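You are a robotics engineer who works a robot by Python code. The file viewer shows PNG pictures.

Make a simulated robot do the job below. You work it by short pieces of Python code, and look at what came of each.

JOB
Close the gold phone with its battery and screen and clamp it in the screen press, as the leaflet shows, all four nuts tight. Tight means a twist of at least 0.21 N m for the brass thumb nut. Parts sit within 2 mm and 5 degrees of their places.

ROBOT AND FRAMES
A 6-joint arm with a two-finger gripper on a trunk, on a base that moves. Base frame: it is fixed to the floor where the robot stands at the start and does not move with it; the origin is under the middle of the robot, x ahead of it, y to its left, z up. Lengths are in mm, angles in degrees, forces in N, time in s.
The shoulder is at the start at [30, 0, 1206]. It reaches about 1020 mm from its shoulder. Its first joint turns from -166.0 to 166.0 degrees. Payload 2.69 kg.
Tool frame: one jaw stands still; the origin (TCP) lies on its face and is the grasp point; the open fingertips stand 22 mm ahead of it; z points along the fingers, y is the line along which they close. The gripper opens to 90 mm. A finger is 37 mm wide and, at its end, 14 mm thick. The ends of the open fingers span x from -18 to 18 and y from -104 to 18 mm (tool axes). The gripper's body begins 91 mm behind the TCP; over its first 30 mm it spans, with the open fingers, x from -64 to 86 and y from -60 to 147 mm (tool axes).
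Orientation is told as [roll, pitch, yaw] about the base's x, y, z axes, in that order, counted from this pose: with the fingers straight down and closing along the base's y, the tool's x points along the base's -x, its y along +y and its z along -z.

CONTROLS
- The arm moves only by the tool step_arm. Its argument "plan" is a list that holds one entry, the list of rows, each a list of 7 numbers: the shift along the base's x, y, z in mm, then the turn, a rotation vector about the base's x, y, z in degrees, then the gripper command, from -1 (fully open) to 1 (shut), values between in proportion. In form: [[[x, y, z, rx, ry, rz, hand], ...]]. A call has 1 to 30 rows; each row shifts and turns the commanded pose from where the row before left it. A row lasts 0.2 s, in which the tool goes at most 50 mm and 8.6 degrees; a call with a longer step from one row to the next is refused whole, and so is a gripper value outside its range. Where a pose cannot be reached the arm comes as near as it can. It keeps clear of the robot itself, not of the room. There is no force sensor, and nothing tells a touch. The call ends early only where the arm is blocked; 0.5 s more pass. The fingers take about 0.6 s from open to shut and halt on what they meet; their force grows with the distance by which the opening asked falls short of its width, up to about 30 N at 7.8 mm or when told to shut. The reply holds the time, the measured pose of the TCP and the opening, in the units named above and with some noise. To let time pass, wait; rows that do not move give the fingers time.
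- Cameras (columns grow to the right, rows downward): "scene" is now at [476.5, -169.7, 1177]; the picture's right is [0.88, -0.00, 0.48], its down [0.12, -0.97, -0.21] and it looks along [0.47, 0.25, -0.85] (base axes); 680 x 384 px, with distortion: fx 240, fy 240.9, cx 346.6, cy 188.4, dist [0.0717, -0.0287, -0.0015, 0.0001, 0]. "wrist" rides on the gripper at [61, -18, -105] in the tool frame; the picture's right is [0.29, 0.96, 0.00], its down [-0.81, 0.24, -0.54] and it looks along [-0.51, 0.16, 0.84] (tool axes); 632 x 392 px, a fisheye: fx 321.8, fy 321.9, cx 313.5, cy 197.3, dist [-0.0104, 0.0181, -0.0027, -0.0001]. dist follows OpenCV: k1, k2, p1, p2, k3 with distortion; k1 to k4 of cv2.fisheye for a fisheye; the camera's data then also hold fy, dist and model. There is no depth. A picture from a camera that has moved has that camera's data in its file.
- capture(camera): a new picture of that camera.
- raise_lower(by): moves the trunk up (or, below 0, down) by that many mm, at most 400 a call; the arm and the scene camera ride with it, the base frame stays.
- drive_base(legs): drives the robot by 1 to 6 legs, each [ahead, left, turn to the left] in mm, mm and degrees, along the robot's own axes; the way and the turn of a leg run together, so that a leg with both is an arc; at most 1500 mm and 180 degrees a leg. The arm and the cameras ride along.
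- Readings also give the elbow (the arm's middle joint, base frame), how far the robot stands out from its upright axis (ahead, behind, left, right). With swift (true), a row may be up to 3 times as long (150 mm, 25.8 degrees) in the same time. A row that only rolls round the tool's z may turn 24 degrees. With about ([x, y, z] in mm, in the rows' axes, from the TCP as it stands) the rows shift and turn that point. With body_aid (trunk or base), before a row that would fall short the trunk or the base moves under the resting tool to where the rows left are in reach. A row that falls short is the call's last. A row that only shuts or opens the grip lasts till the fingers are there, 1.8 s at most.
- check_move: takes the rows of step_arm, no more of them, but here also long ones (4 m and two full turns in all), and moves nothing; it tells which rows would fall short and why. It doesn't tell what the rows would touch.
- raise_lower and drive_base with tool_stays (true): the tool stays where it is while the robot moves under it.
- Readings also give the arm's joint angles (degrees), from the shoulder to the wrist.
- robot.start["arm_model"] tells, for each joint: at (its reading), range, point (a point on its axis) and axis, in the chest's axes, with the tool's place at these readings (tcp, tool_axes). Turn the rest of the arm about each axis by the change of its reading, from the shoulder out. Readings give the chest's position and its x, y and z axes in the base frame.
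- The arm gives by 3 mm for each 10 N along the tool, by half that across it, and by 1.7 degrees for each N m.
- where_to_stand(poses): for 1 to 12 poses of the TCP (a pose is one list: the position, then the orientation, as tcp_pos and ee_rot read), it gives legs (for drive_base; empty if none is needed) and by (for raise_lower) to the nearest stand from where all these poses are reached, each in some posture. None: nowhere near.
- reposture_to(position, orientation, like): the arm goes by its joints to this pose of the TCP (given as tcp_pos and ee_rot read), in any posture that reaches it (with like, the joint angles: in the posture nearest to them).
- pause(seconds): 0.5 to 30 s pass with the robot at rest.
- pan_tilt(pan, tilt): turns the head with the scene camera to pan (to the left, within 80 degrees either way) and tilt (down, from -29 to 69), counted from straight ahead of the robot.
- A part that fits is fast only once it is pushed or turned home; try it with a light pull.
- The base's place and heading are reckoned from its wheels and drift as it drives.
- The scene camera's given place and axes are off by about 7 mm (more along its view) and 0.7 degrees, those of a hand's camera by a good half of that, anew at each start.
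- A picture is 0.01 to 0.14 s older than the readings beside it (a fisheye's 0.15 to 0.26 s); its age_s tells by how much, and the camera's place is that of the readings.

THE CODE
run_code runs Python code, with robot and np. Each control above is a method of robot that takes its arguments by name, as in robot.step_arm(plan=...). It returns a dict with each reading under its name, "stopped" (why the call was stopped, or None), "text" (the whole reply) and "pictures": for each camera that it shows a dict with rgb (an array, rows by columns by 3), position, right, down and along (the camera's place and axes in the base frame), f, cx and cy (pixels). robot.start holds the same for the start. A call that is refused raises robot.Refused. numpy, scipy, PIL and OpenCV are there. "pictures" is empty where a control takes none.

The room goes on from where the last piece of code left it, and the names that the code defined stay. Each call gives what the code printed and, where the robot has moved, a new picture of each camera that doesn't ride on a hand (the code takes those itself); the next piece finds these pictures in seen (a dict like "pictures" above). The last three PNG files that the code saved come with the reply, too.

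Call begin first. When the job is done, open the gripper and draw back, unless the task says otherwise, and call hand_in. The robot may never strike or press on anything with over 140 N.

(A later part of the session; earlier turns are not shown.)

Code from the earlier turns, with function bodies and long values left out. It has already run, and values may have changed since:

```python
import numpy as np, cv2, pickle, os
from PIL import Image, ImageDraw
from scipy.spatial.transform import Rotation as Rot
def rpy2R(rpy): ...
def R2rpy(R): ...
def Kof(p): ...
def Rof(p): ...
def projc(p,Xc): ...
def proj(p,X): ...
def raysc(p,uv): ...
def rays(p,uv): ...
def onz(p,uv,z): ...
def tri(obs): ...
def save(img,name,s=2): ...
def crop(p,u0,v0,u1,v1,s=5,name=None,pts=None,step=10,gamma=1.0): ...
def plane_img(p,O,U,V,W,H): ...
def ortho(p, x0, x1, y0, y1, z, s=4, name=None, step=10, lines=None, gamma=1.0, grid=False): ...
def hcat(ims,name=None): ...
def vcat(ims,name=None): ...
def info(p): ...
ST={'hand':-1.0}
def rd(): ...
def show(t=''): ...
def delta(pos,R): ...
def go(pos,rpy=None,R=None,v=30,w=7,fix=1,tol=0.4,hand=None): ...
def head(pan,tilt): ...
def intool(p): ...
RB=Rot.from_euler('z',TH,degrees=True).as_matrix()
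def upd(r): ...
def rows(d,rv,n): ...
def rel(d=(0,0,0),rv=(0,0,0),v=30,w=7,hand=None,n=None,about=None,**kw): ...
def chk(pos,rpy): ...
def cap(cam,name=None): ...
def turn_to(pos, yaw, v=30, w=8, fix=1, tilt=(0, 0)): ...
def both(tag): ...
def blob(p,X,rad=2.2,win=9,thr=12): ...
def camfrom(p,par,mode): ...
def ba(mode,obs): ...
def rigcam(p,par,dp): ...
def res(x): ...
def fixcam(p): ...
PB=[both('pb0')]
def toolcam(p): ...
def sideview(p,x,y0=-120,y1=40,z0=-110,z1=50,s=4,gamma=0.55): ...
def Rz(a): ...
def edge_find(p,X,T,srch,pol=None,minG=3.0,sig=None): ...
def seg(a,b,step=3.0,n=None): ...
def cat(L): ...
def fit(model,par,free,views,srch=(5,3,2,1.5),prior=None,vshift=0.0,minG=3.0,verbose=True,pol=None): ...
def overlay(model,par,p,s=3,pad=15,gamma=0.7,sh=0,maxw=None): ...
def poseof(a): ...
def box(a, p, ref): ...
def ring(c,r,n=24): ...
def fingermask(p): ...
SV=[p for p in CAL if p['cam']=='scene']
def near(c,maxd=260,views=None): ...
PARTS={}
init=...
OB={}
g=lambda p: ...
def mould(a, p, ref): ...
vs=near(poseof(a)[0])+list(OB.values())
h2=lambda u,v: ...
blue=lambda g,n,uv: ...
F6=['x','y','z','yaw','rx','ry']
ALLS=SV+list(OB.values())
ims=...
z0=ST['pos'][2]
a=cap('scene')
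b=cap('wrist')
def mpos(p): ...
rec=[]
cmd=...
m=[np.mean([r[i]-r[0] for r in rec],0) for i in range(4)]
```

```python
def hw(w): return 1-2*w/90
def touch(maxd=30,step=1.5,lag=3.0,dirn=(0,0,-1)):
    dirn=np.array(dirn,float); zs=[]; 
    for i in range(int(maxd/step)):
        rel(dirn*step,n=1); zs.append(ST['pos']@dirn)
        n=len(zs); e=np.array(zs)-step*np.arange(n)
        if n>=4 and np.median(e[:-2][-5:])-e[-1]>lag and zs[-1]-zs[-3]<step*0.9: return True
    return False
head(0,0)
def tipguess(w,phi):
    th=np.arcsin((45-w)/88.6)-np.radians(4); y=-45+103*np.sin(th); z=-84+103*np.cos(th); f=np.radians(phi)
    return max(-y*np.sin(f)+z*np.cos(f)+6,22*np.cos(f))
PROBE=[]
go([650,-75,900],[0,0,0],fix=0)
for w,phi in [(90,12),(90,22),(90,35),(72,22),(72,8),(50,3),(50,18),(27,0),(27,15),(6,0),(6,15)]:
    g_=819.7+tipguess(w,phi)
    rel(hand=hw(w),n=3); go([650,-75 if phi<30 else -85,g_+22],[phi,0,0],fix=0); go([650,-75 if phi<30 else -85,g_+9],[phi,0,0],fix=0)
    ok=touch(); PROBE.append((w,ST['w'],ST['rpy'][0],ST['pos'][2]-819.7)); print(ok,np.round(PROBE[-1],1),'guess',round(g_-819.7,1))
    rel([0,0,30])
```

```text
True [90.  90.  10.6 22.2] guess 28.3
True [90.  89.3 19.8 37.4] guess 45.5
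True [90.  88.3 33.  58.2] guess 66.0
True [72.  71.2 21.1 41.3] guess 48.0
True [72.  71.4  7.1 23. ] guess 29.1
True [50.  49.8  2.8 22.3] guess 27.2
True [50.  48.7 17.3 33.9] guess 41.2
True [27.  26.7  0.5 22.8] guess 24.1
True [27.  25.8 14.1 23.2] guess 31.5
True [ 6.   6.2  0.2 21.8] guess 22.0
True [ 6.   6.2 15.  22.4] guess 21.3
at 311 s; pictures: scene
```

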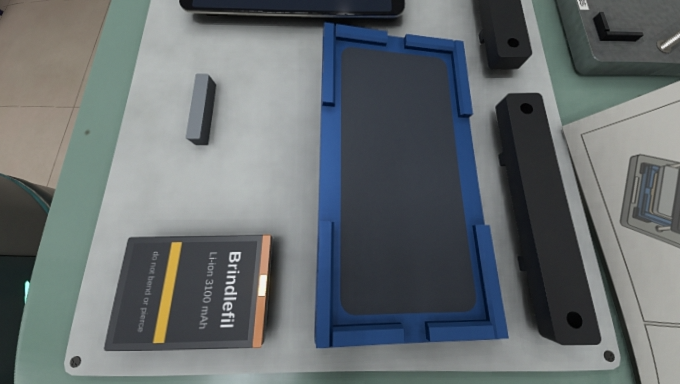

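```python
rel(hand=-1,n=3)
go([650,-60,960],[0,0,0],fix=0); head(0,10)
go([760,230,960],[0,0,42],fix=0); head(-20,25); PB.append(both('pb2'))
go([840,250,935],[0,0,42],fix=0); head(-25,28); PB.append(both('pb3'))
go([850,200,935],[0,0,75],fix=0); head(-15,15); PB.append(both('pb4'))
vcat([hcat([Image.fromarray(a['rgb']),Image.fromarray(b['rgb'])]) for a,b in PB[2:]],'a.png')
```

```text
pb2 [759.77 232.94 957.7 ] [ 0.  -0.1 42.1] [-28.9, 33.8, 0.0, 89.5, 0.0, 56.4, -13.2] | S [-38.52  71.32 -77.48] W [  59.2   -18.71 -103.61] [-28.06 -20.92  71.2 ]
pb3 [838.53 249.43 935.4 ] [ 0.  -0.1 42.1] [-26.9, 45.8, 0.0, 71.2, 0.0, 62.7, -15.3] | S [-45.02  66.2  -81.49] W [  59.2   -18.71 -103.61] [-28.06 -20.92  71.2 ]
pb4 [849.48 200.64 935.6 ] [-0.2  0.2 74.9] [-22.7, 44.2, 0.0, 74.1, -0.2, 61.4, -52.1] | S [-30.64  87.34 -72.65] W [  59.2   -18.71 -103.61] [-28.06 -20.92  71.2 ]
at 326 s; pictures: scene, a.png
```

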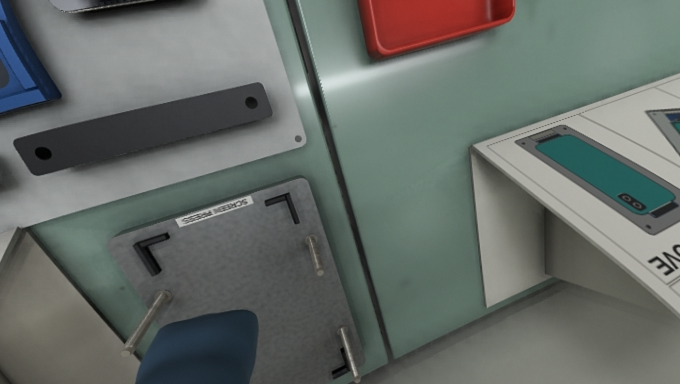

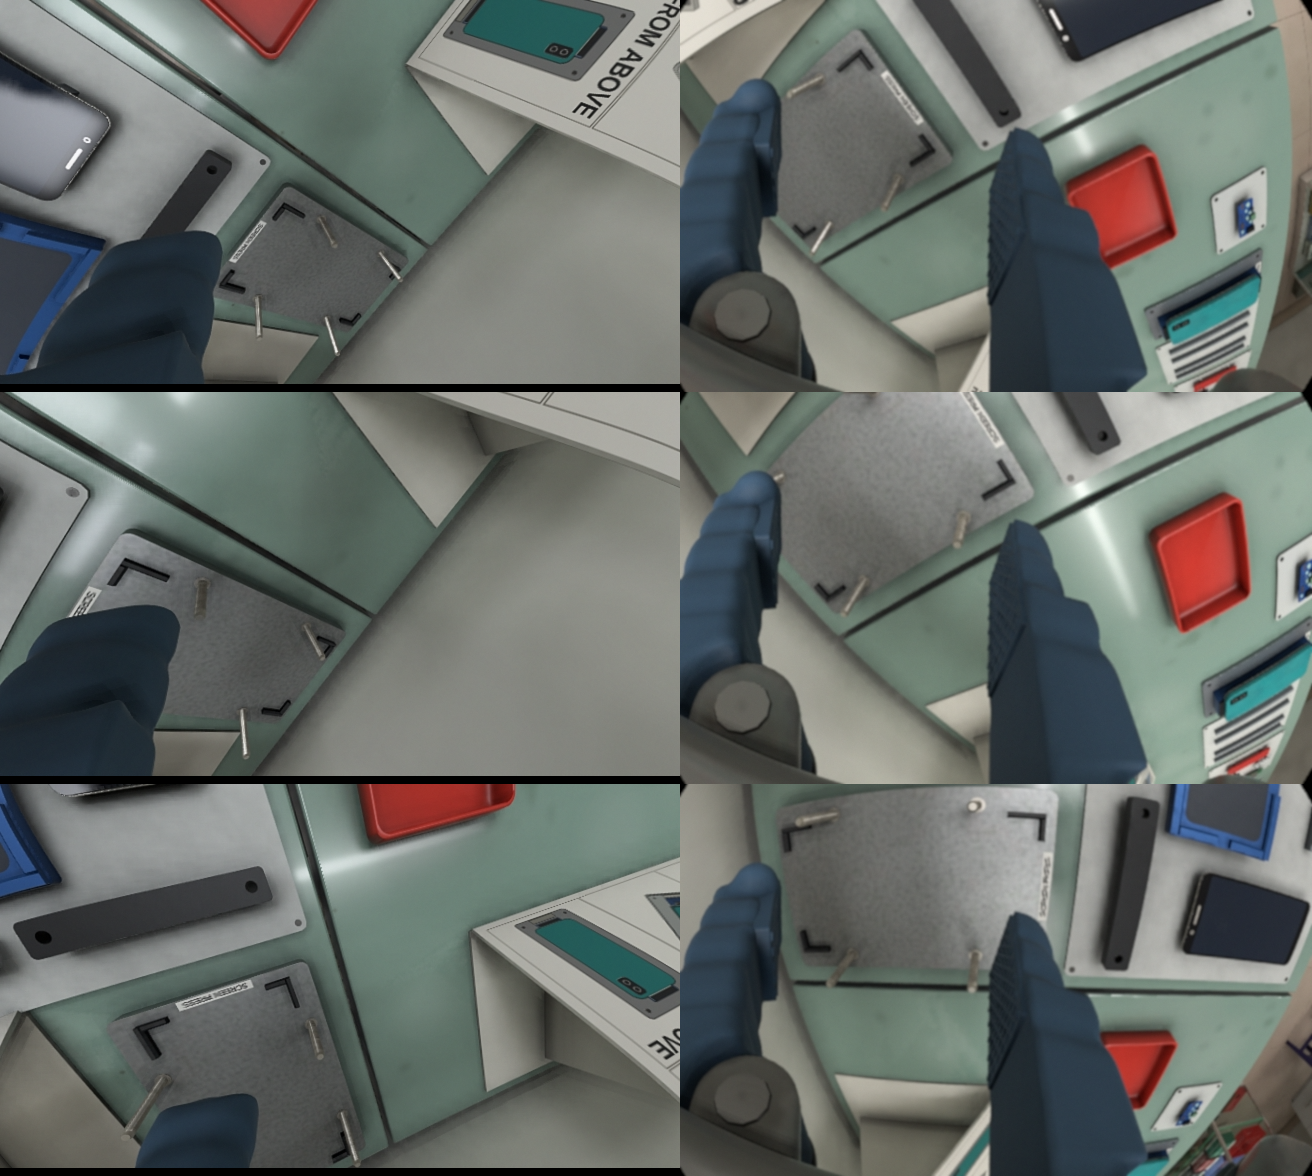

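```python
src6=r'''
def press(a,p,ref):
    # origin: middle of the top face
    c,R=poseof(a); c0,R0_=poseof(ref); cam=R0_.T@(p['position']-c0); out=[]; use=a.get('use','bsl')
    if 's' in use:
        for i,(sx,sy) in enumerate(((-1,1),(-1,-1),(1,1),(1,-1))):
            if i not in a.get('studs',(0,1,2,3)): continue
            q0=np.array([sx*ref['sx'],sy*ref['sy'],0]); d=cam-q0; d[2]=0
            if np.linalg.norm(d)<20: continue
            d/=np.linalg.norm(d); n=np.array([-d[1],d[0],0]); q=np.array([sx*a['sx'],sy*a['sy'],0])
            for s in(1,-1): out.append(seg(q+s*a['sr']*n+[0,0,a.get('s0',8)],q+s*a['sr']*n+[0,0,a.get('s1',38)],n=10))
    if 'l' in use:
        for sx in(1,-1):
            for sy in(1,-1):
                for ax in(0,1):
                    sg=(sx,sy)[ax]; so=(sy,sx)[ax]; ei=(a['Li'],a['Wi'])[ax]/2; ei0=(ref['Li'],ref['Wi'])[ax]/2; o=(ref['Wi'],ref['Li'])[ax]/2
                    for e,e0,inner in((ei,ei0,True),(ei+a['lt'],ei0+ref['lt'],False)):
                        facing=(cam[ax]*sg<e0) if inner else (cam[ax]*sg>e0)
                        z=0 if facing else a['lh']
                        A=[0,0,z]; B=[0,0,z]; A[ax]=B[ax]=sg*e; A[1-ax]=so*(o-4); B[1-ax]=so*(o-11)
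                        out.append(seg(A,B,n=4))
    if out:
        X,T=cat(out); X=X@R.T+c; T=T@R.T; out=[(X,T)]
    if 'b' in use: out.append(box(dict(a,r=8,step=6),p,ref))
    return cat(out)
'''
open('lib6.py','w').write(src6); exec(src6)
vs=[fingermask(a) for a,b in PB[1:]]+[OB['m2'],OB['m3']]
print(tri([(PB[4][0],(311,240)),(PB[2][0],(322,217)),(PB[3][0],(202,190))]))
print(tri([(PB[4][0],(319,272)),(PB[2][0],(333,244)),(PB[3][0],(201,221))]))
print(tri([(PB[4][0],(127,354)),(PB[2][0],(258,334))]))
a=dict(x=909,y=195.5,z=832,yaw=0,L=196,W=129,h=12,sx=48,sy=53,sr=3,Li=170,Wi=90,lt=4,lh=3)
a=fit(press,dict(a,use='bs'),['x','y','z','yaw','L','W','h','sx','sy','sr'],vs,srch=(5,3,2,1.5),vshift=0.3,verbose=2)
a=fit(press,dict(a,use='bsl'),['x','y','z','yaw','L','W','h','sx','sy','sr','Li','Wi','lt','lh'],vs,srch=(3,2,1.5),vshift=0.3,verbose=2)
PARTS['press']=a
ims=[overlay(press,a,vs[j],maxw=660,sh=a['_sh'][j]) for j in (1,2,3,5)]
vcat([hcat(ims[:2]),hcat(ims[2:])],'a.png')
```

```text
(array([864.3, 248.9, 832.5]), [[0.5, -0.8], [-0.5, 0.8], [0.8, -0.1]])
(array([865.24, 247.53, 873.72]), [[-0.7, -1.2], [1.0, -0.6], [-0.4, 1.6]])
(array([872.84, 130.82, 863.79]), [[-1.4, -2.3], [1.6, 0.6]])
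{'x': 910.65, 'y': 195.29, 'z': 832.74, 'yaw': 0.02, 'L': 195.33, 'W': 129.65, 'h': 13.37, 'sx': 49.01, 'sy': 52.88, 'sr': 1.3} n [63, 147, 104, 106, 134, 160] med 0.20 in 0.85 shift [[1.4, -4.4, 0.0], [1.7, -0.8, -0.2], [-0.6, 0.0, 0.8], [1.1, 0.1, 0.0], [0.0, 0.0, 0.2], [-0.0, -0.1, -0.0]]
{'x': 911.09, 'y': 195.21, 'z': 833.71, 'yaw': -0.02, 'L': 193.22, 'W': 128.86, 'h': 14.63, 'sx': 48.06, 'sy': 52.88, 'sr': 1.39, 'Li': 170.98, 'Wi': 90.66, 'lt': 4.11, 'lh': 1.87} n [120, 206, 159, 141, 184, 222] med 0.19 in 0.85 shift [[-0.0, 0.0, -0.1], [0.1, -0.2, 0.1], [0.1, -0.0, 0.0], [-0.3, 0.4, 0.1], [-0.0, 0.1, -0.4], [-1.0, -0.0, -0.1]]
at 326 s; pictures: a.png
```

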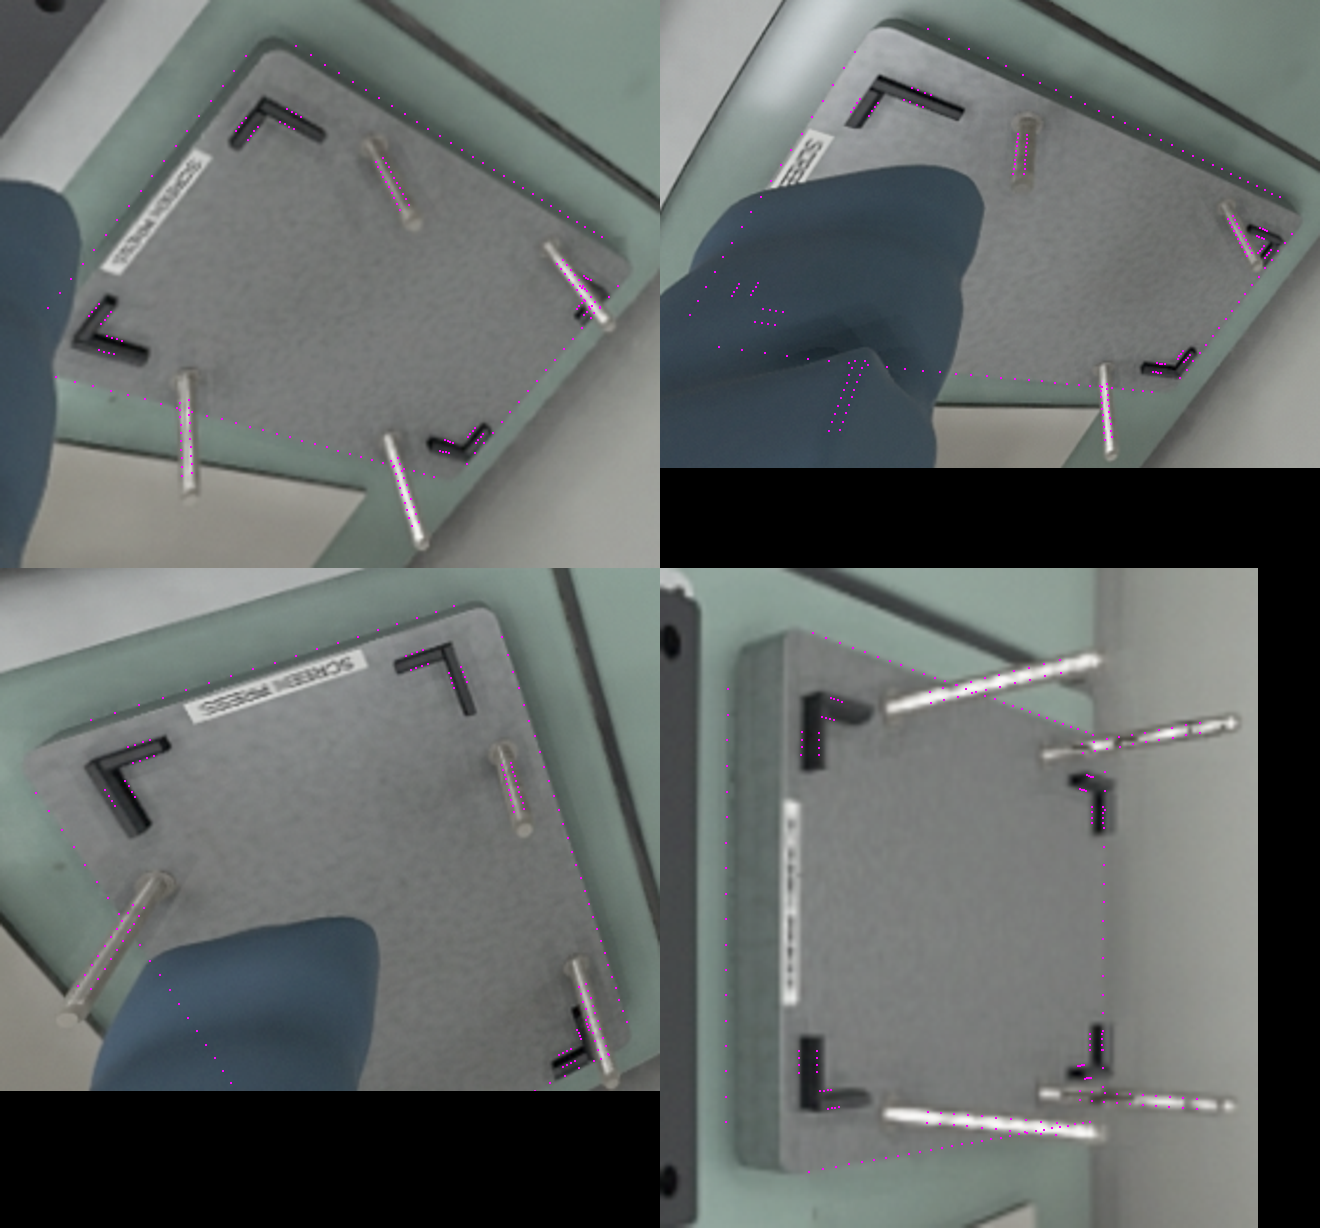

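```python
STUD=np.array([864.0,248.3,832.]); e=np.array([-np.sin(np.radians(42)),np.cos(np.radians(42)),0])
head(0,15); rel(hand=hw(30),n=3)
tp=lambda gap,z: np.array([*(STUD+e*(6.8+gap))[:2],z])
go(tp(8,925),[-11,0,42],fix=0); show()
go(tp(8,880),[-11,0,42],v=12); show()
b=cap('wrist'); a=cap('scene')
pts=proj(b,[STUD+[0,0,z] for z in (0,11,22,33,44)])
hcat([crop(b,180,50,440,340,s=3,pts=pts,gamma=.7),Image.fromarray(a['rgb'])],'a.png')
```

```text
pos [854.39 258.39 924.8 ] rpy [-11.    0.1  42. ] w 29.2 q [-30.6, 48.0, 0.0, 69.3, -12.3, 60.9, -5.7] t 330.3
 pos [854.28 258.83 880.9 ] rpy [-10.9  -0.3  41.8] w 29.2 q [-30.6, 50.7, 0.0, 71.4, -12.8, 55.8, -4.1] t 332.0
at 332 s; pictures: scene, a.png
```

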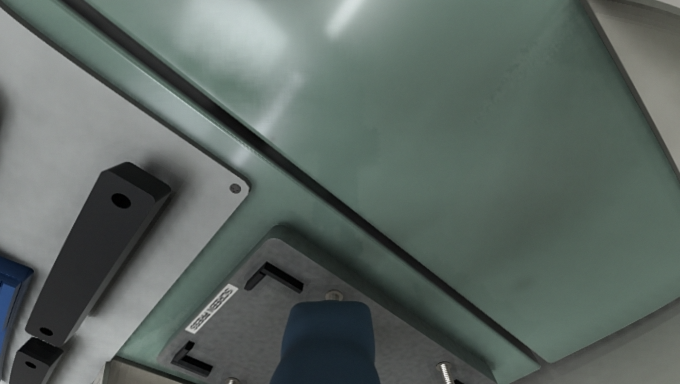

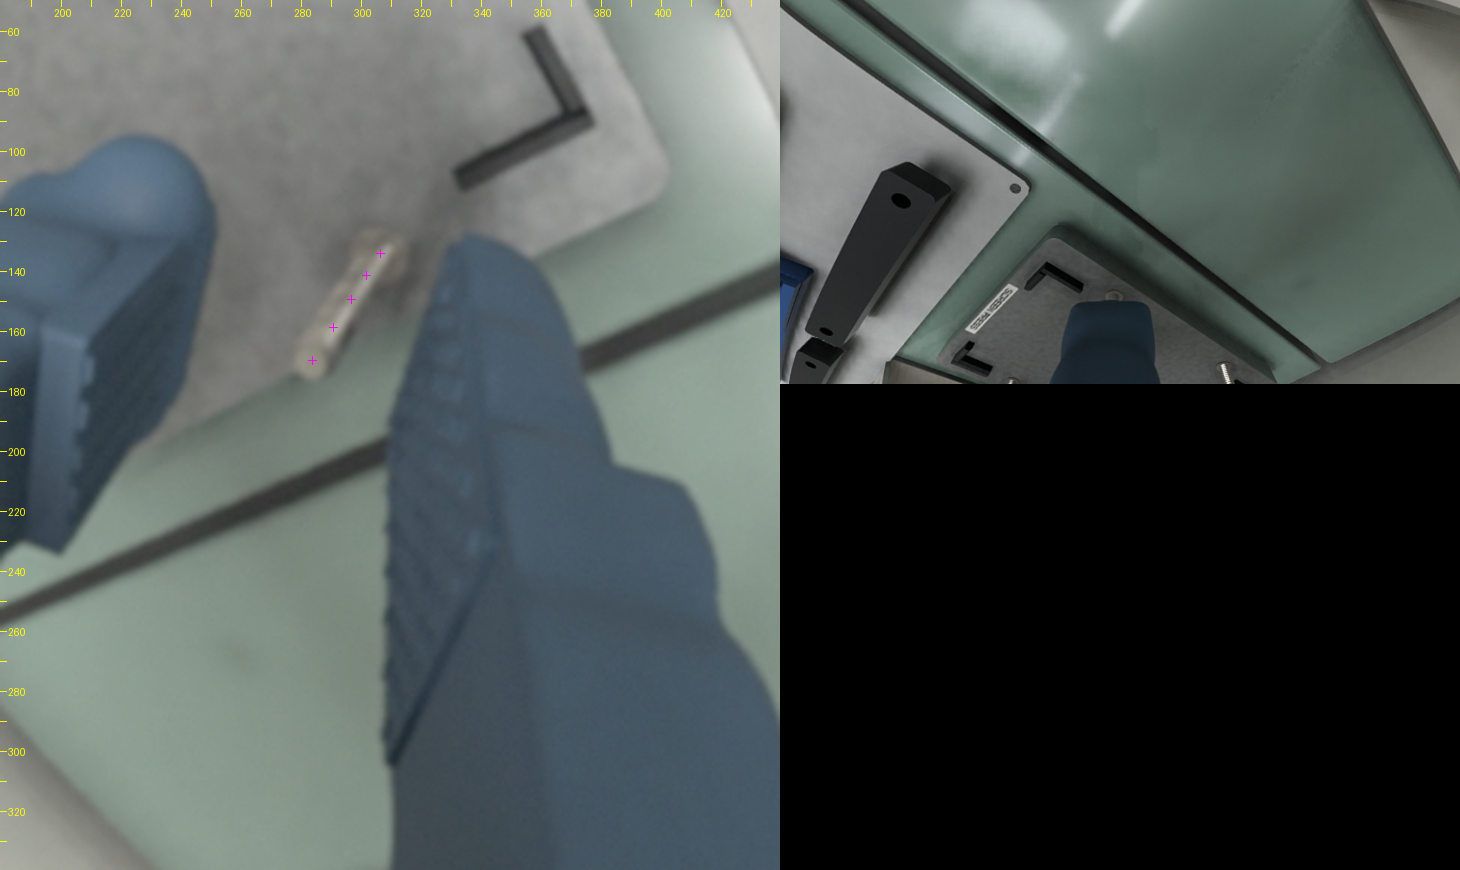

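```python
go(tp(5,860.5),[-11,0,42],v=8); show()
go(tp(0.7,860.5),[-11,0,42],v=4); show()
b0=cap('wrist')
rel(hand=hw(16),n=2); rel(hand=1,n=5); show('closed')
b1=cap('wrist')
rel([0,0,10],v=3); show('lifted')
b2=cap('wrist'); head(-22,15); a2=cap('scene')
vcat([hcat([crop(b,130,30,450,340,s=2,gamma=.7) for b in (b0,b2)]),hcat([crop(b1,130,30,450,340,s=2,gamma=.7),Image.fromarray(a2['rgb'])])],'a.png')
```

```text
pos [856.67 257.02 859.1 ] rpy [-11.1   0.1  42. ] w 29.2 q [-30.5, 52.4, 0.0, 71.4, -13.4, 54.5, -4.0] t 333.5
 pos [859.22 254.98 860.6 ] rpy [-11.2  -0.3  41.6] w 29.2 q [-30.1, 52.4, 0.0, 71.3, -13.3, 54.3, -3.9] t 334.7
closed pos [859.36 254.65 860.7 ] rpy [-10.2  -0.1  41.8] w 7.8 q [-29.8, 52.6, 0.0, 70.8, -12.2, 54.8, -4.9] t 336.9
lifted pos [858.38 253.32 865.5 ] rpy [-9.9  0.  41.7] w 8.3 q [-29.7, 51.9, 0.0, 71.1, -11.8, 55.1, -5.4] t 338.2
at 339 s; pictures: scene, a.png
```

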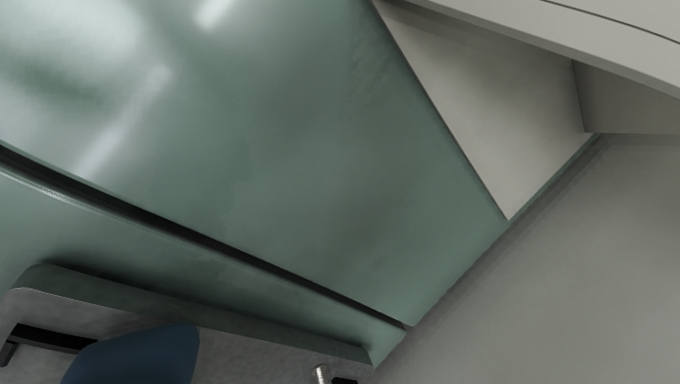

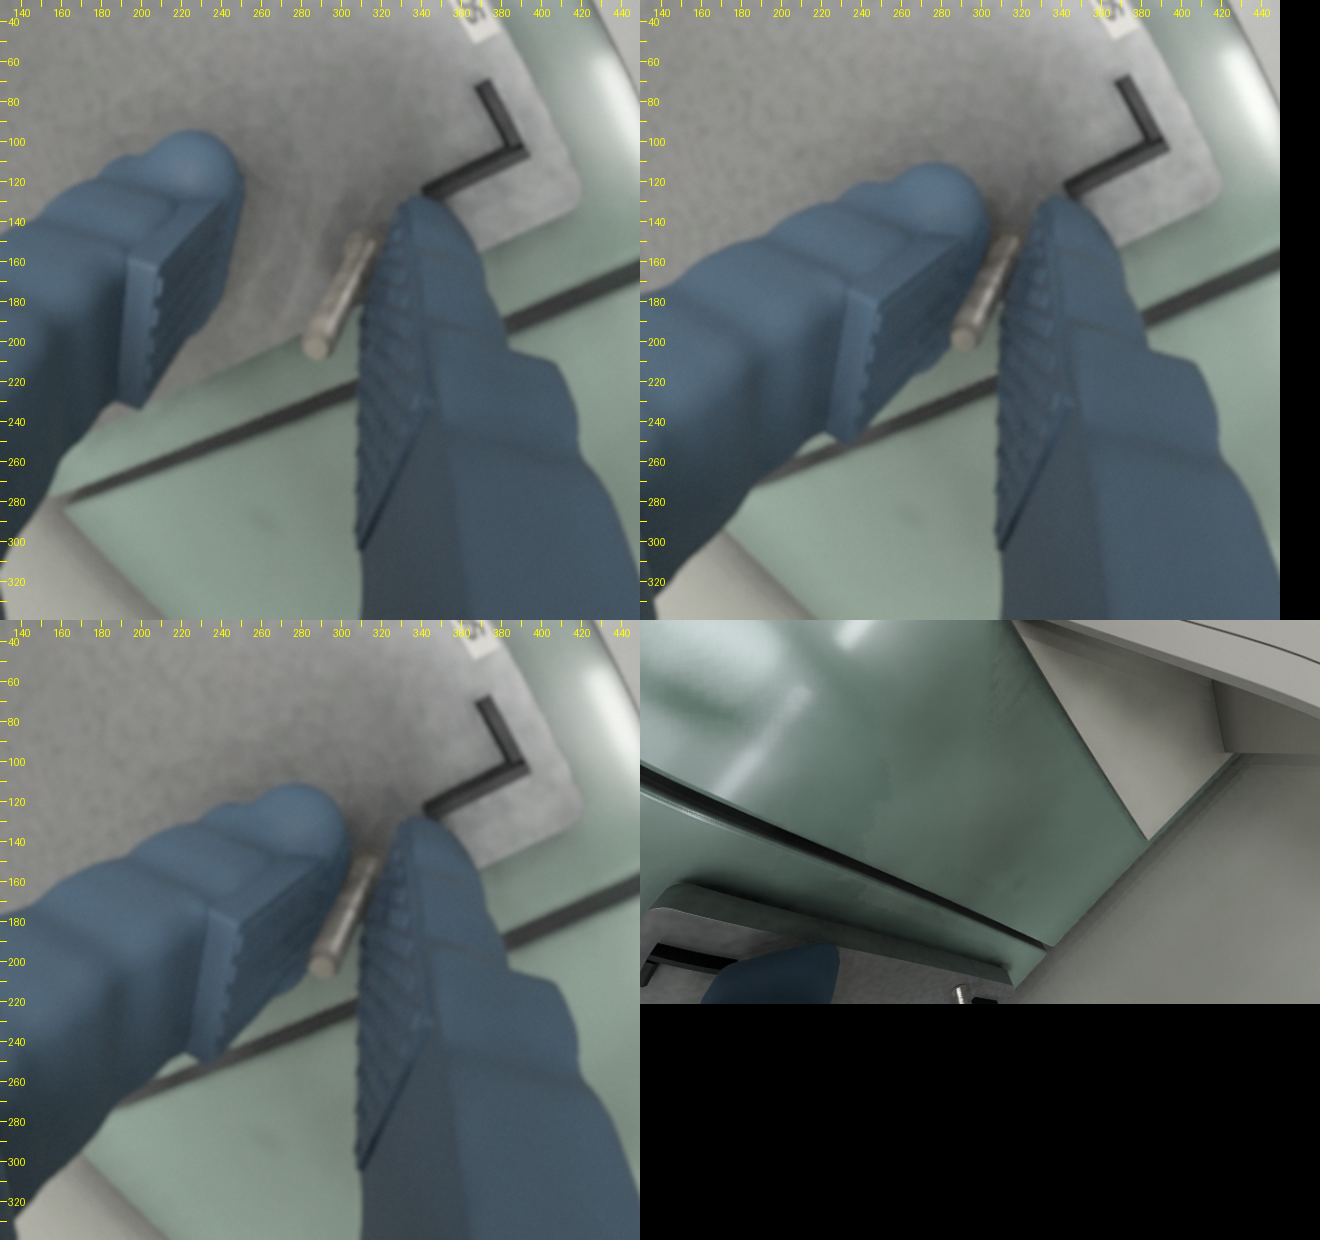

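```python
rel([0,0,15],v=3); show('lifted')
b3=cap('wrist'); robot.pause(seconds=2); rd(); show(); b4=cap('wrist'); head(-20,28); a3=cap('scene')
def totool(a,p):
    c,R=poseof(a); return p['Rt'].T@(c-p['tcp']), p['Rt'].T@R
def fromtool(a,t,R,p=None):
    tcp,Rt=(ST['pos'],ST['R']) if p is None else (p['tcp'],p['Rt'])
    c=tcp+Rt@t; e_=Rot.from_matrix(Rt@R).as_euler('xyz',degrees=True)
    return dict(a,x=c[0],y=c[1],z=c[2],rx=e_[0],ry=e_[1],yaw=e_[2])
P0=dict(PARTS['press'],x=912,z=832.3,L=196,W=130,h=12,sr=3,lh=3,rx=0,ry=0)
t,R=totool(P0,b0)
ims=[]
for b in (b0,b3,b4):
    a=fromtool(P0,t,R,b); ims.append(overlay(press,a,b,s=1,pad=400))
a=fromtool(P0,t,R,a3); ims.append(overlay(press,a,a3,s=1,pad=400)); print(poseof(a)[0],a['rx'],a['ry'])
vcat([hcat(ims[:2]),hcat(ims[2:])],'a.png')
print(np.abs(b3['rgb'].astype(int)-b4['rgb']).mean())
```

```text
lifted pos [858.94 253.1  879.6 ] rpy [-10.   -0.2  41.6] w 8.3 q [-29.7, 50.8, 0.0, 70.9, -11.6, 56.5, -5.7] t 340.8
 pos [858.96 253.2  879.6 ] rpy [-9.9 -0.1 41.7] w 8.3 q [-29.7, 50.8, 0.0, 70.8, -11.6, 56.5, -5.7] t 343.0
[911.34 193.95 849.4 ] 0.8390412621005968 1.0129465926296326
11.095317478257126
at 344 s; pictures: scene, a.png
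```

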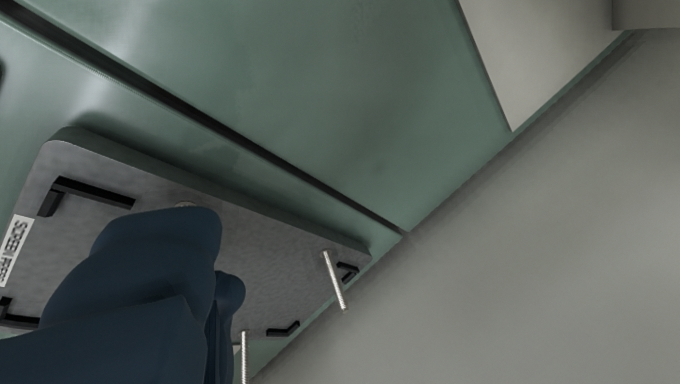

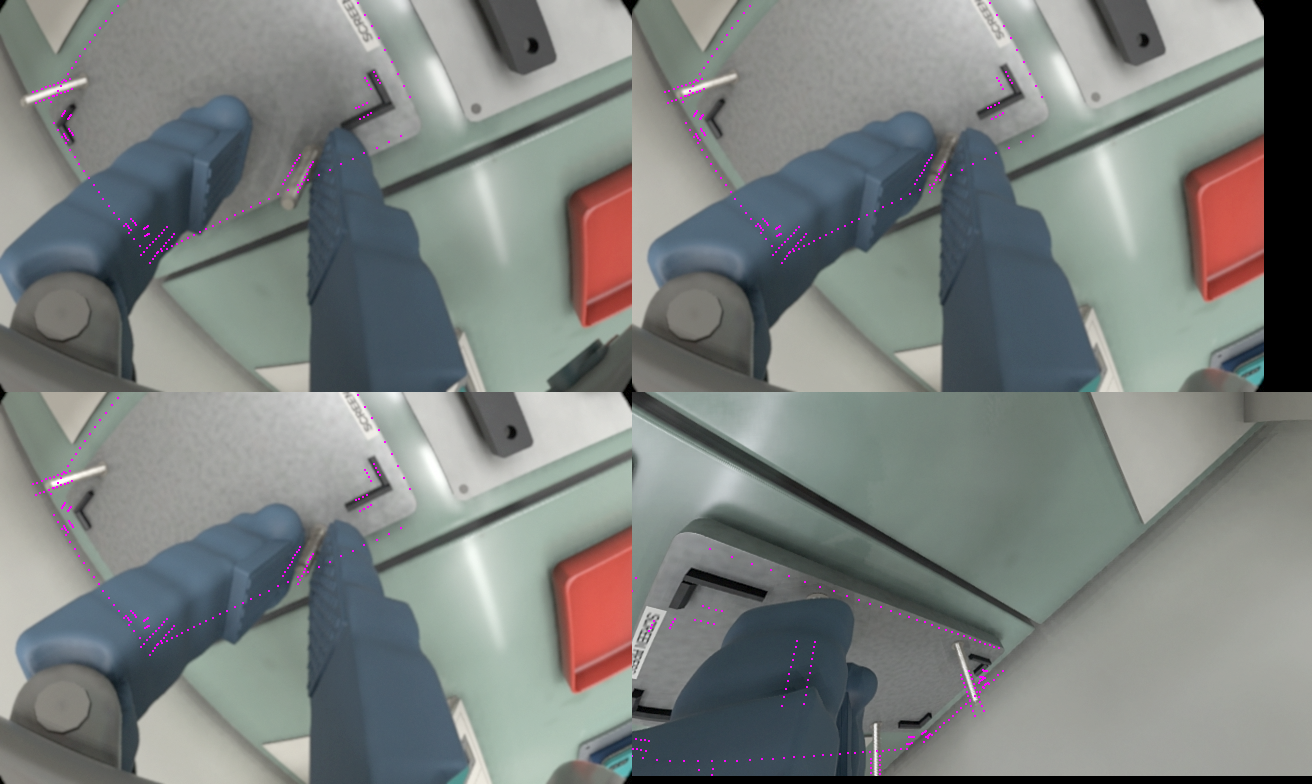

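```python
ims=[]
for b in (b0,b2,b4,a3):
    ims.append(overlay(press,P0,b,s=1,pad=400))
vcat([hcat(ims[:2]),hcat(ims[2:])],'a.png')
hcat([crop(b,240,90,400,230,s=4,gamma=.7,pts=proj(b,[STUD+[0,0,z] for z in (0,22,44)])) for b in (b2,b4)],'b.png')
for b in (b0,b1,b2,b3,b4):
    fingermask(b); a=fit(press,dict(P0,use='bl'),F6,[b],srch=(6,4,3,2),prior=dict(rx=1,ry=1,z=3))
```

```text
{'x': 910.49, 'y': 197.16, 'z': 826.78, 'yaw': -2.2, 'rx': 3.97, 'ry': -5.6} n [52] med 0.36 in 0.83 
{'x': 910.12, 'y': 197.85, 'z': 826.51, 'yaw': -1.33, 'rx': 0.11, 'ry': -4.34} n [49] med 0.24 in 0.78 
{'x': 913.09, 'y': 195.71, 'z': 832.28, 'yaw': -0.57, 'rx': 0.2, 'ry': -0.02} n [39] med 0.31 in 0.77 
{'x': 909.74, 'y': 196.11, 'z': 827.75, 'yaw': -1.34, 'rx': 3.43, 'ry': -4.71} n [50] med 0.23 in 0.84 
{'x': 909.7, 'y': 196.63, 'z': 826.7, 'yaw': -1.2, 'rx': 2.42, 'ry': -4.51} n [53] med 0.20 in 0.74
at 344 s; pictures: a.png, b.png
```

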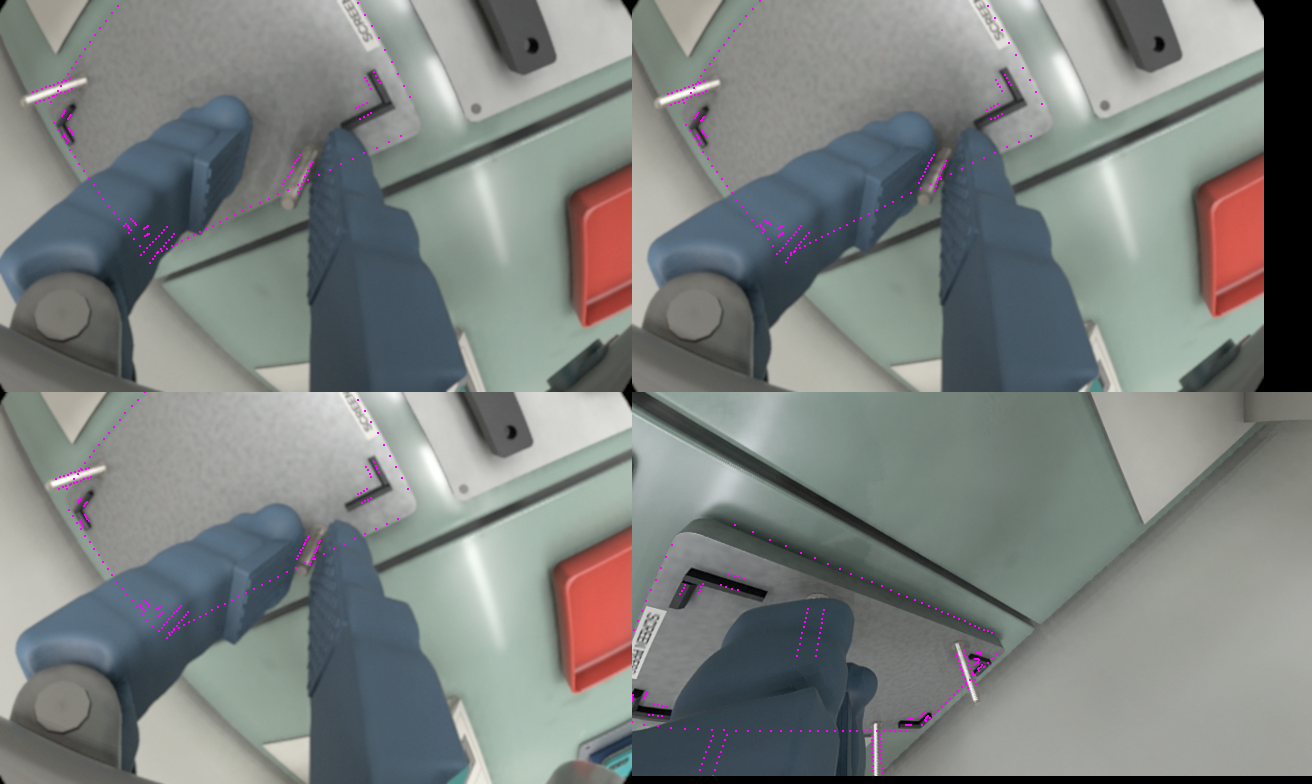

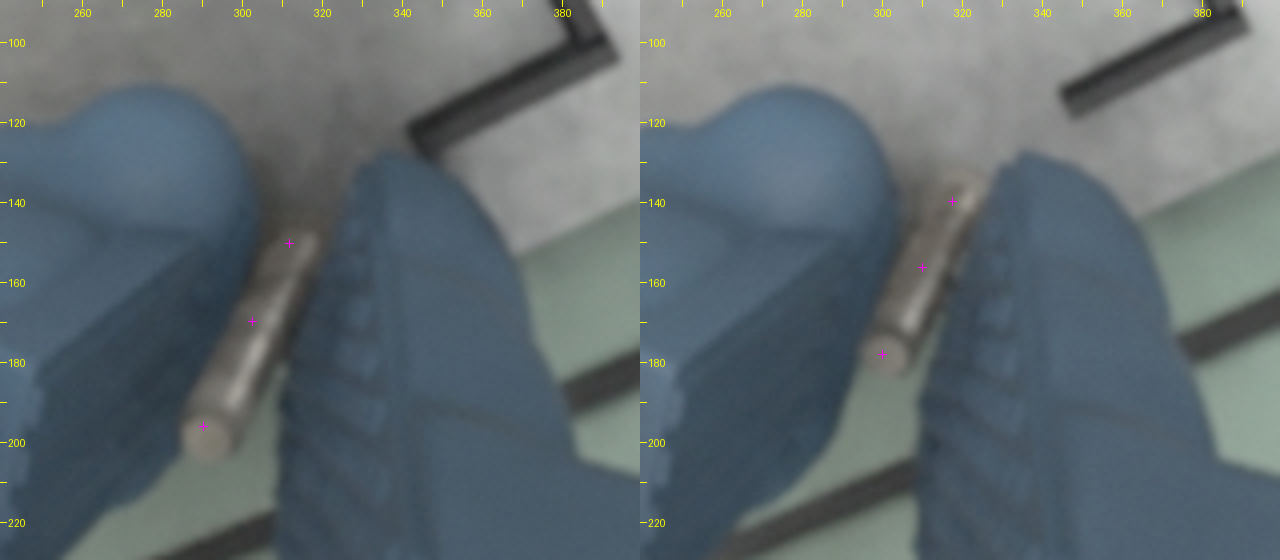

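```python
rel([0,0,-5],v=3); show()
rel(hand=hw(25),n=4); show('open')
go(tp(2,861),[-12,0,42],v=6); go(tp(0.5,861),[-12,0,42],v=4); show()
rel(hand=hw(16),n=2); rel(hand=1,n=5); show('closed')
head(-20,15)
c0=cap('scene'); p0=ST['pos'].copy()
for i in range(4):
    rel([-0.9,0.9,0],n=1); print(i,ST['pos']-p0,ST['rpy'],ST['w'])
c1=cap('scene')
rel([3.6,-3.6,0],n=2); print(ST['pos']-p0); c2=cap('scene')
hcat([ortho(c,805,900,240,300,820,s=7,gamma=.6) for c in (c0,c1,c2)],'a.png')
```

```text
pos [858.79 254.35 879.5 ] rpy [-9.9 -0.1 41.7] w 7.7 q [-29.8, 51.1, 0.0, 70.6, -11.7, 56.4, -5.6] t 344.8
open pos [858.81 255.47 882.5 ] rpy [-10.8  -0.1  41.7] w 25.3 q [-30.0, 50.9, 0.0, 70.5, -12.6, 56.6, -4.9] t 346.0
 pos [859.14 254.59 859.2 ] rpy [-12.1  -0.2  41.9] w 25.3 q [-30.4, 52.4, 0.0, 71.5, -14.4, 54.1, -3.2] t 349.1
closed pos [858.98 252.28 860.7 ] rpy [-11.1   0.   41.9] w 8.6 q [-30.1, 52.3, 0.0, 71.4, -13.4, 54.5, -4.3] t 351.5
0 [-0.1   0.02 -0.1 ] [-11.3   0.   41.8] 8.6
1 [-0.08  0.12 -0.1 ] [-11.4   0.   41.8] 8.6
2 [-0.18  0.14 -0.1 ] [-11.5   0.   41.9] 8.6
3 [-0.16  0.24 -0.1 ] [-11.9   0.   42. ] 9.0
[-0.08  0.12 -0.1 ]
at 355 s; pictures: scene, a.png
```

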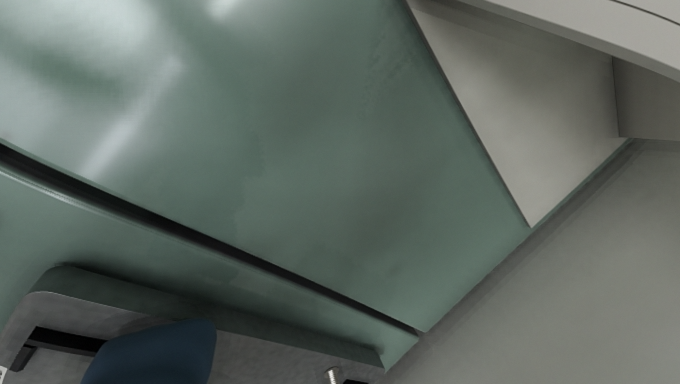

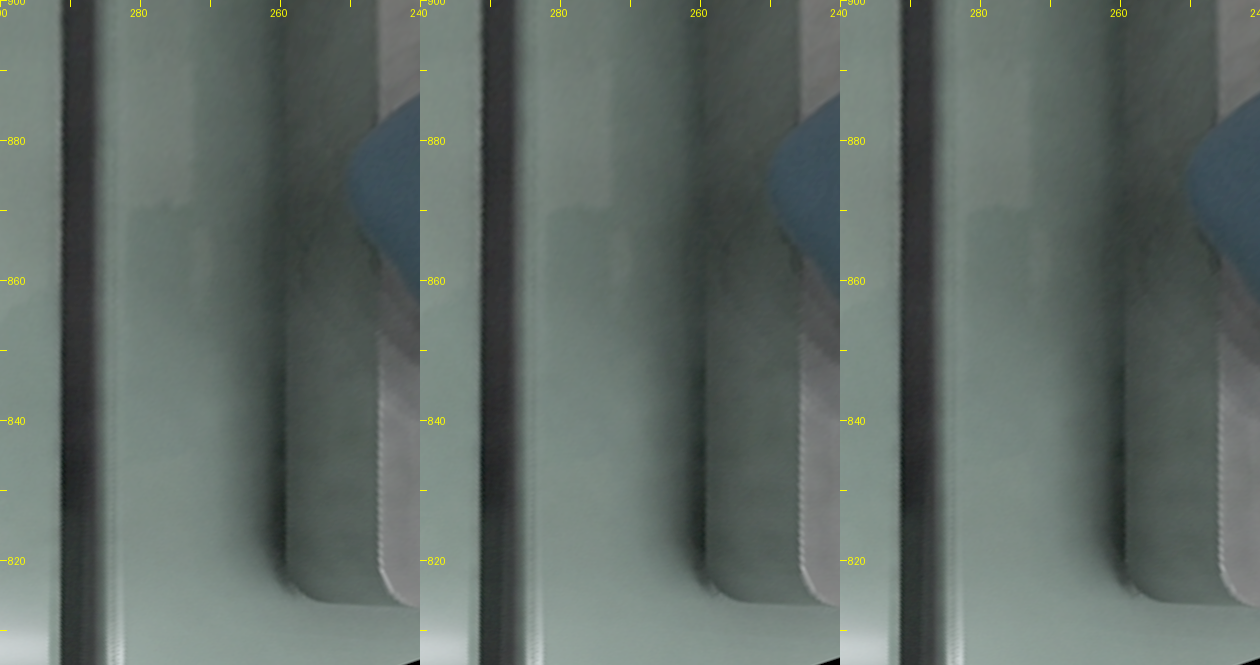

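```python
rel(hand=hw(28),n=4)
rel(e*4); rel([0,0,50],v=12); show()
go([840,250,950],[0,0,60],fix=0); head(0,0)
go([860,260,960],[0,0,150],fix=0); show(); head(20,10); E=[both('e0')]
head(40,-10); E.append(both('e1'))
go([800,300,1010],[0,0,140],fix=0); head(30,-20); E.append(both('e2'))
vcat([hcat([Image.fromarray(a['rgb']),Image.fromarray(b['rgb'])]) for a,b in E],'a.png')
```

```text
pos [856.26 255.47 911.  ] rpy [-12.5  -0.1  41.8] w 27.6 q [-30.8, 48.6, 0.0, 70.6, -14.2, 58.9, -4.0] t 358.0
 pos [862.28 260.59 958.6 ] rpy [  0.2  -0.2 149.8] w 27.6 q [-26.8, 48.9, 0.0, 61.4, 0.2, 69.7, -123.2] t 363.4
e0 [862.08 260.63 958.5 ] [  0.   -0.1 149.6] [-26.8, 48.8, 0.0, 61.5, 0.2, 69.7, -123.0] | S [ 26.39  96.52 -71.71] W [  59.2   -18.71 -103.61] [-28.06 -20.92  71.2 ]
e1 [862.08 260.63 958.5 ] [  0.   -0.1 149.6] [-26.8, 48.8, 0.0, 61.5, 0.2, 69.7, -123.0] | S [ 51.19 128.84 -92.34] W [  59.2   -18.71 -103.61] [-28.06 -20.92  71.2 ]
e2 [ 799.04  297.8  1011.1 ] [ -0.3   0.1 140.6] [-32.2, 40.3, 0.0, 69.3, -0.1, 70.0, -108.3] | S [ 33.7  142.84 -90.73] W [  59.2   -18.71 -103.61] [-28.06 -20.92  71.2 ]
at 370 s; pictures: scene, a.png
```

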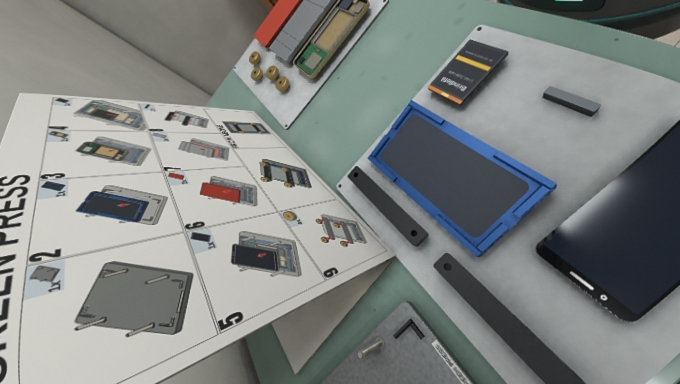

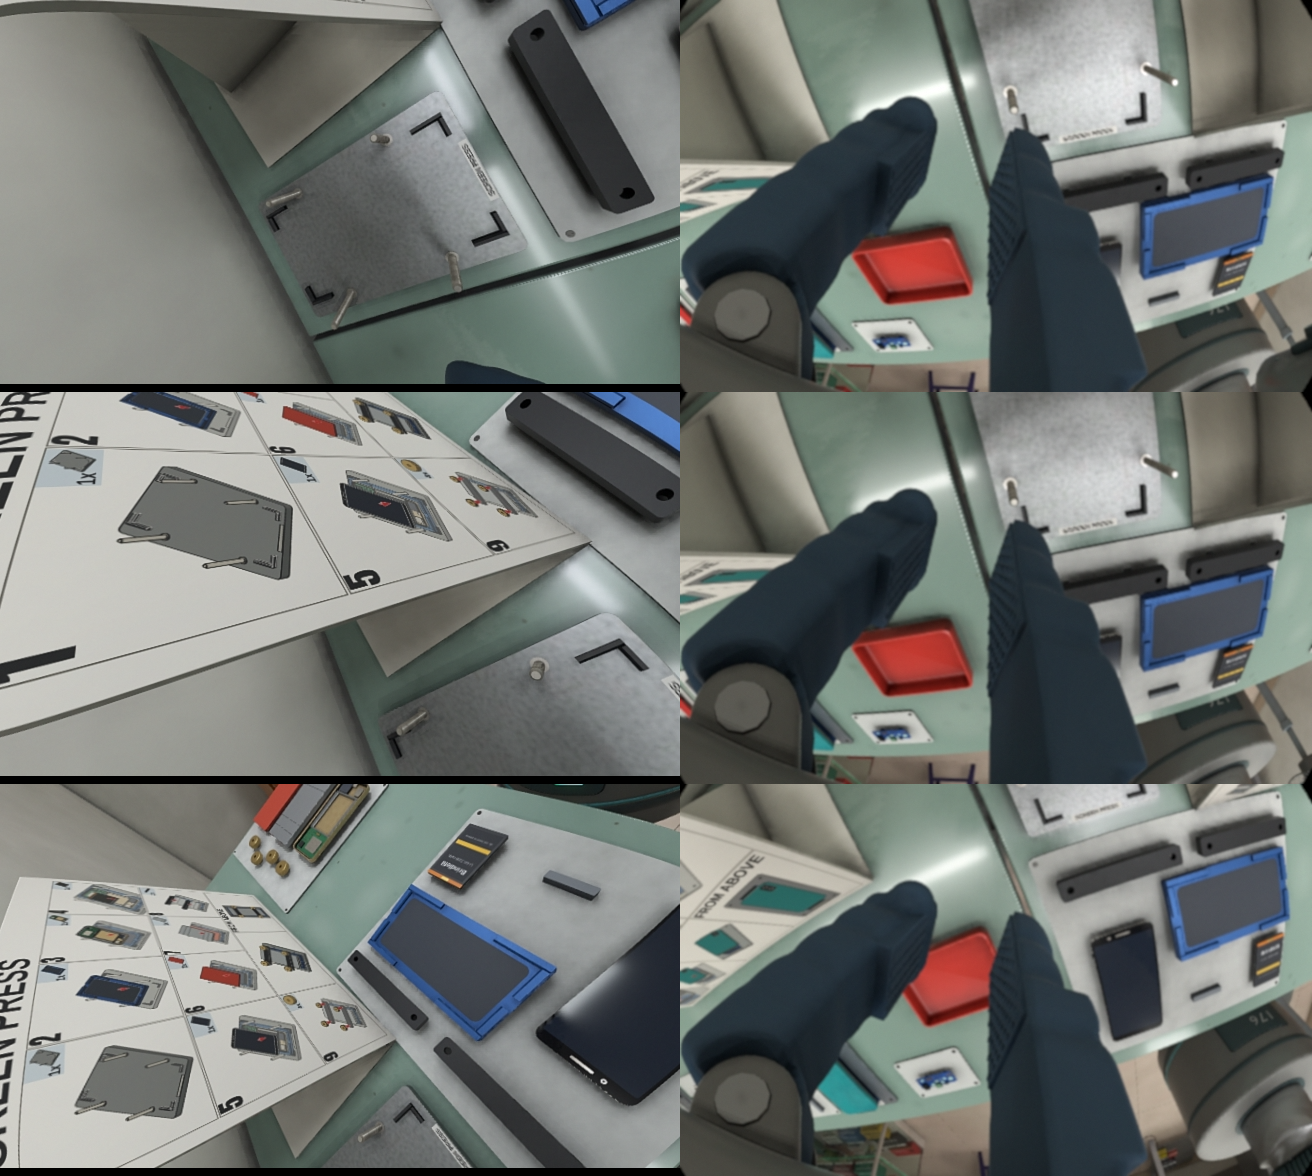

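```python
head(0,25)
go([700,200,1030],[0,0,90],fix=0)
go([640,-55,1020],[0,0,0],fix=0)
rel(hand=hw(30),n=3)
SUP=[]
def sup():
    r=ST['r']; x,y,h=r['robot x, y, heading']; dw=np.array([np.cos(np.radians(h)),np.sin(np.radians(h)),0]); d=RB.T@dw
    s=r['stands out'][0]-(np.array(r['tcp_pos'])-[x,y,0])@dw
    SUP.append((ST['R'].T@d,s,ST['q'],r['head pan, tilt'])); return s
go([640,-55,1020],[0,0,-80],fix=0); go([640,-55,1020],[0,0,-165],fix=0)
out=[]
for yaw in range(-165,166,15):
    go([640,-55,1020],[0,0,yaw],fix=0); s=sup(); d=SUP[-1][0]; out.append((round(np.degrees(np.arctan2(d[1],d[0]))),round(s)))
print(out)
go([640,-55,1020],[0,0,80],fix=0); go([640,-55,1020],[0,0,0],fix=0)
print(ST['r']['text'])
```

```text
[(15, 82), (31, 98), (45, 113), (61, 124), (76, 121), (91, 118), (105, 121), (120, 116), (136, 103), (150, 91), (165, 70), (-180, 49), (-164, 48), (-150, 52), (-134, 59), (-120, 64), (-105, 65), (-89, 61), (-75, 64), (-60, 72), (-45, 81), (-30, 86), (-14, 92)]
time_s: 412.2
tcp_pos: [637.5, 72.4, 1021.9]
ee_rot: [-0.2, 0.4, 11.0]
width: 29.9
joint angles: [-0.3, 5.8, 0.0, 121.4, -0.3, 53.1, 0.7]
elbow: [323.1, 8.0, 1455.8]
joints allow a turn about the tool's z of: [170.0, -170.0]
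trunk travel left (down, up): [-125.0, 415.0]
robot x, y, heading: [213.9, -11.3, 10.9]
stands out: [483.0, 270.0, 270.0, 270.0]
chest position: [214.0, -13.4, 1056.3]
chest axes: [[0.9808, 0.1951, -0.002], [-0.1951, 0.9808, 0.0], [0.002, 0.0004, 1.0]]
head pan, tilt: [0.0, 24.9]
at 412 s; pictures: scene
```

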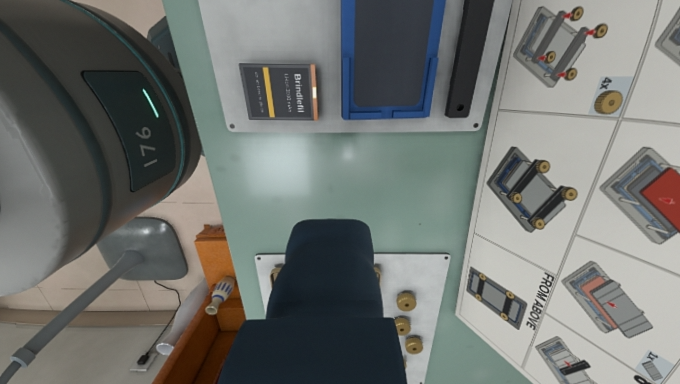

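```python
def Rlean(beta,yaw): return Rot.from_euler('y',-beta,degrees=True).as_matrix()@rpy2R([0,0,yaw])
sg=1
for beta in (12,25,45):
    yaws=list(range(-165,166,22))[::sg]; out=[]
    go([680,-55,1020],R=Rlean(beta,yaws[0]/2),fix=0) if beta==12 else None
    for yaw in yaws:
        r=go([680,-55,1020],R=Rlean(beta,yaw),fix=0); s=sup(); d=SUP[-1][0]; out.append((round(np.degrees(np.arctan2(d[1],d[0]))),round(s)))
    print(beta,out); sg=-sg
go([680,-55,1020],[0,0,80],fix=0); go([660,-55,1020],[0,0,0],fix=0); show()
```

```text
12 [(15, 53), (37, 77), (60, 93), (81, 91), (103, 89), (125, 89), (147, 75), (169, 48), (-168, 31), (-147, 42), (-124, 52), (-103, 54), (-80, 53), (-59, 53), (-37, 56), (-15, 63)]
25 [(-15, 34), (-37, 45), (-58, 52), (-81, 51), (-102, 52), (-125, 52), (-146, 45), (-169, 32), (169, 27), (148, 51), (126, 65), (103, 65), (81, 66), (59, 64), (38, 49), (15, 26)]
45 [(16, 29), (38, 29), (59, 30), (82, 31), (104, 30), (125, 30), (147, 30), (169, 29), (-168, 33), (-147, 42), (-124, 46), (-102, 45), (-81, 45), (-59, 47), (-36, 42), (-14, 35)]
 pos [ 679.22  -57.91 1018.9 ] rpy [-18.5  41.  151.2] w 29.9 q [-0.4, -3.4, 0.0, 145.9, 11.8, -7.0, -170.2] t 476.2
at 476 s; pictures: scene
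```

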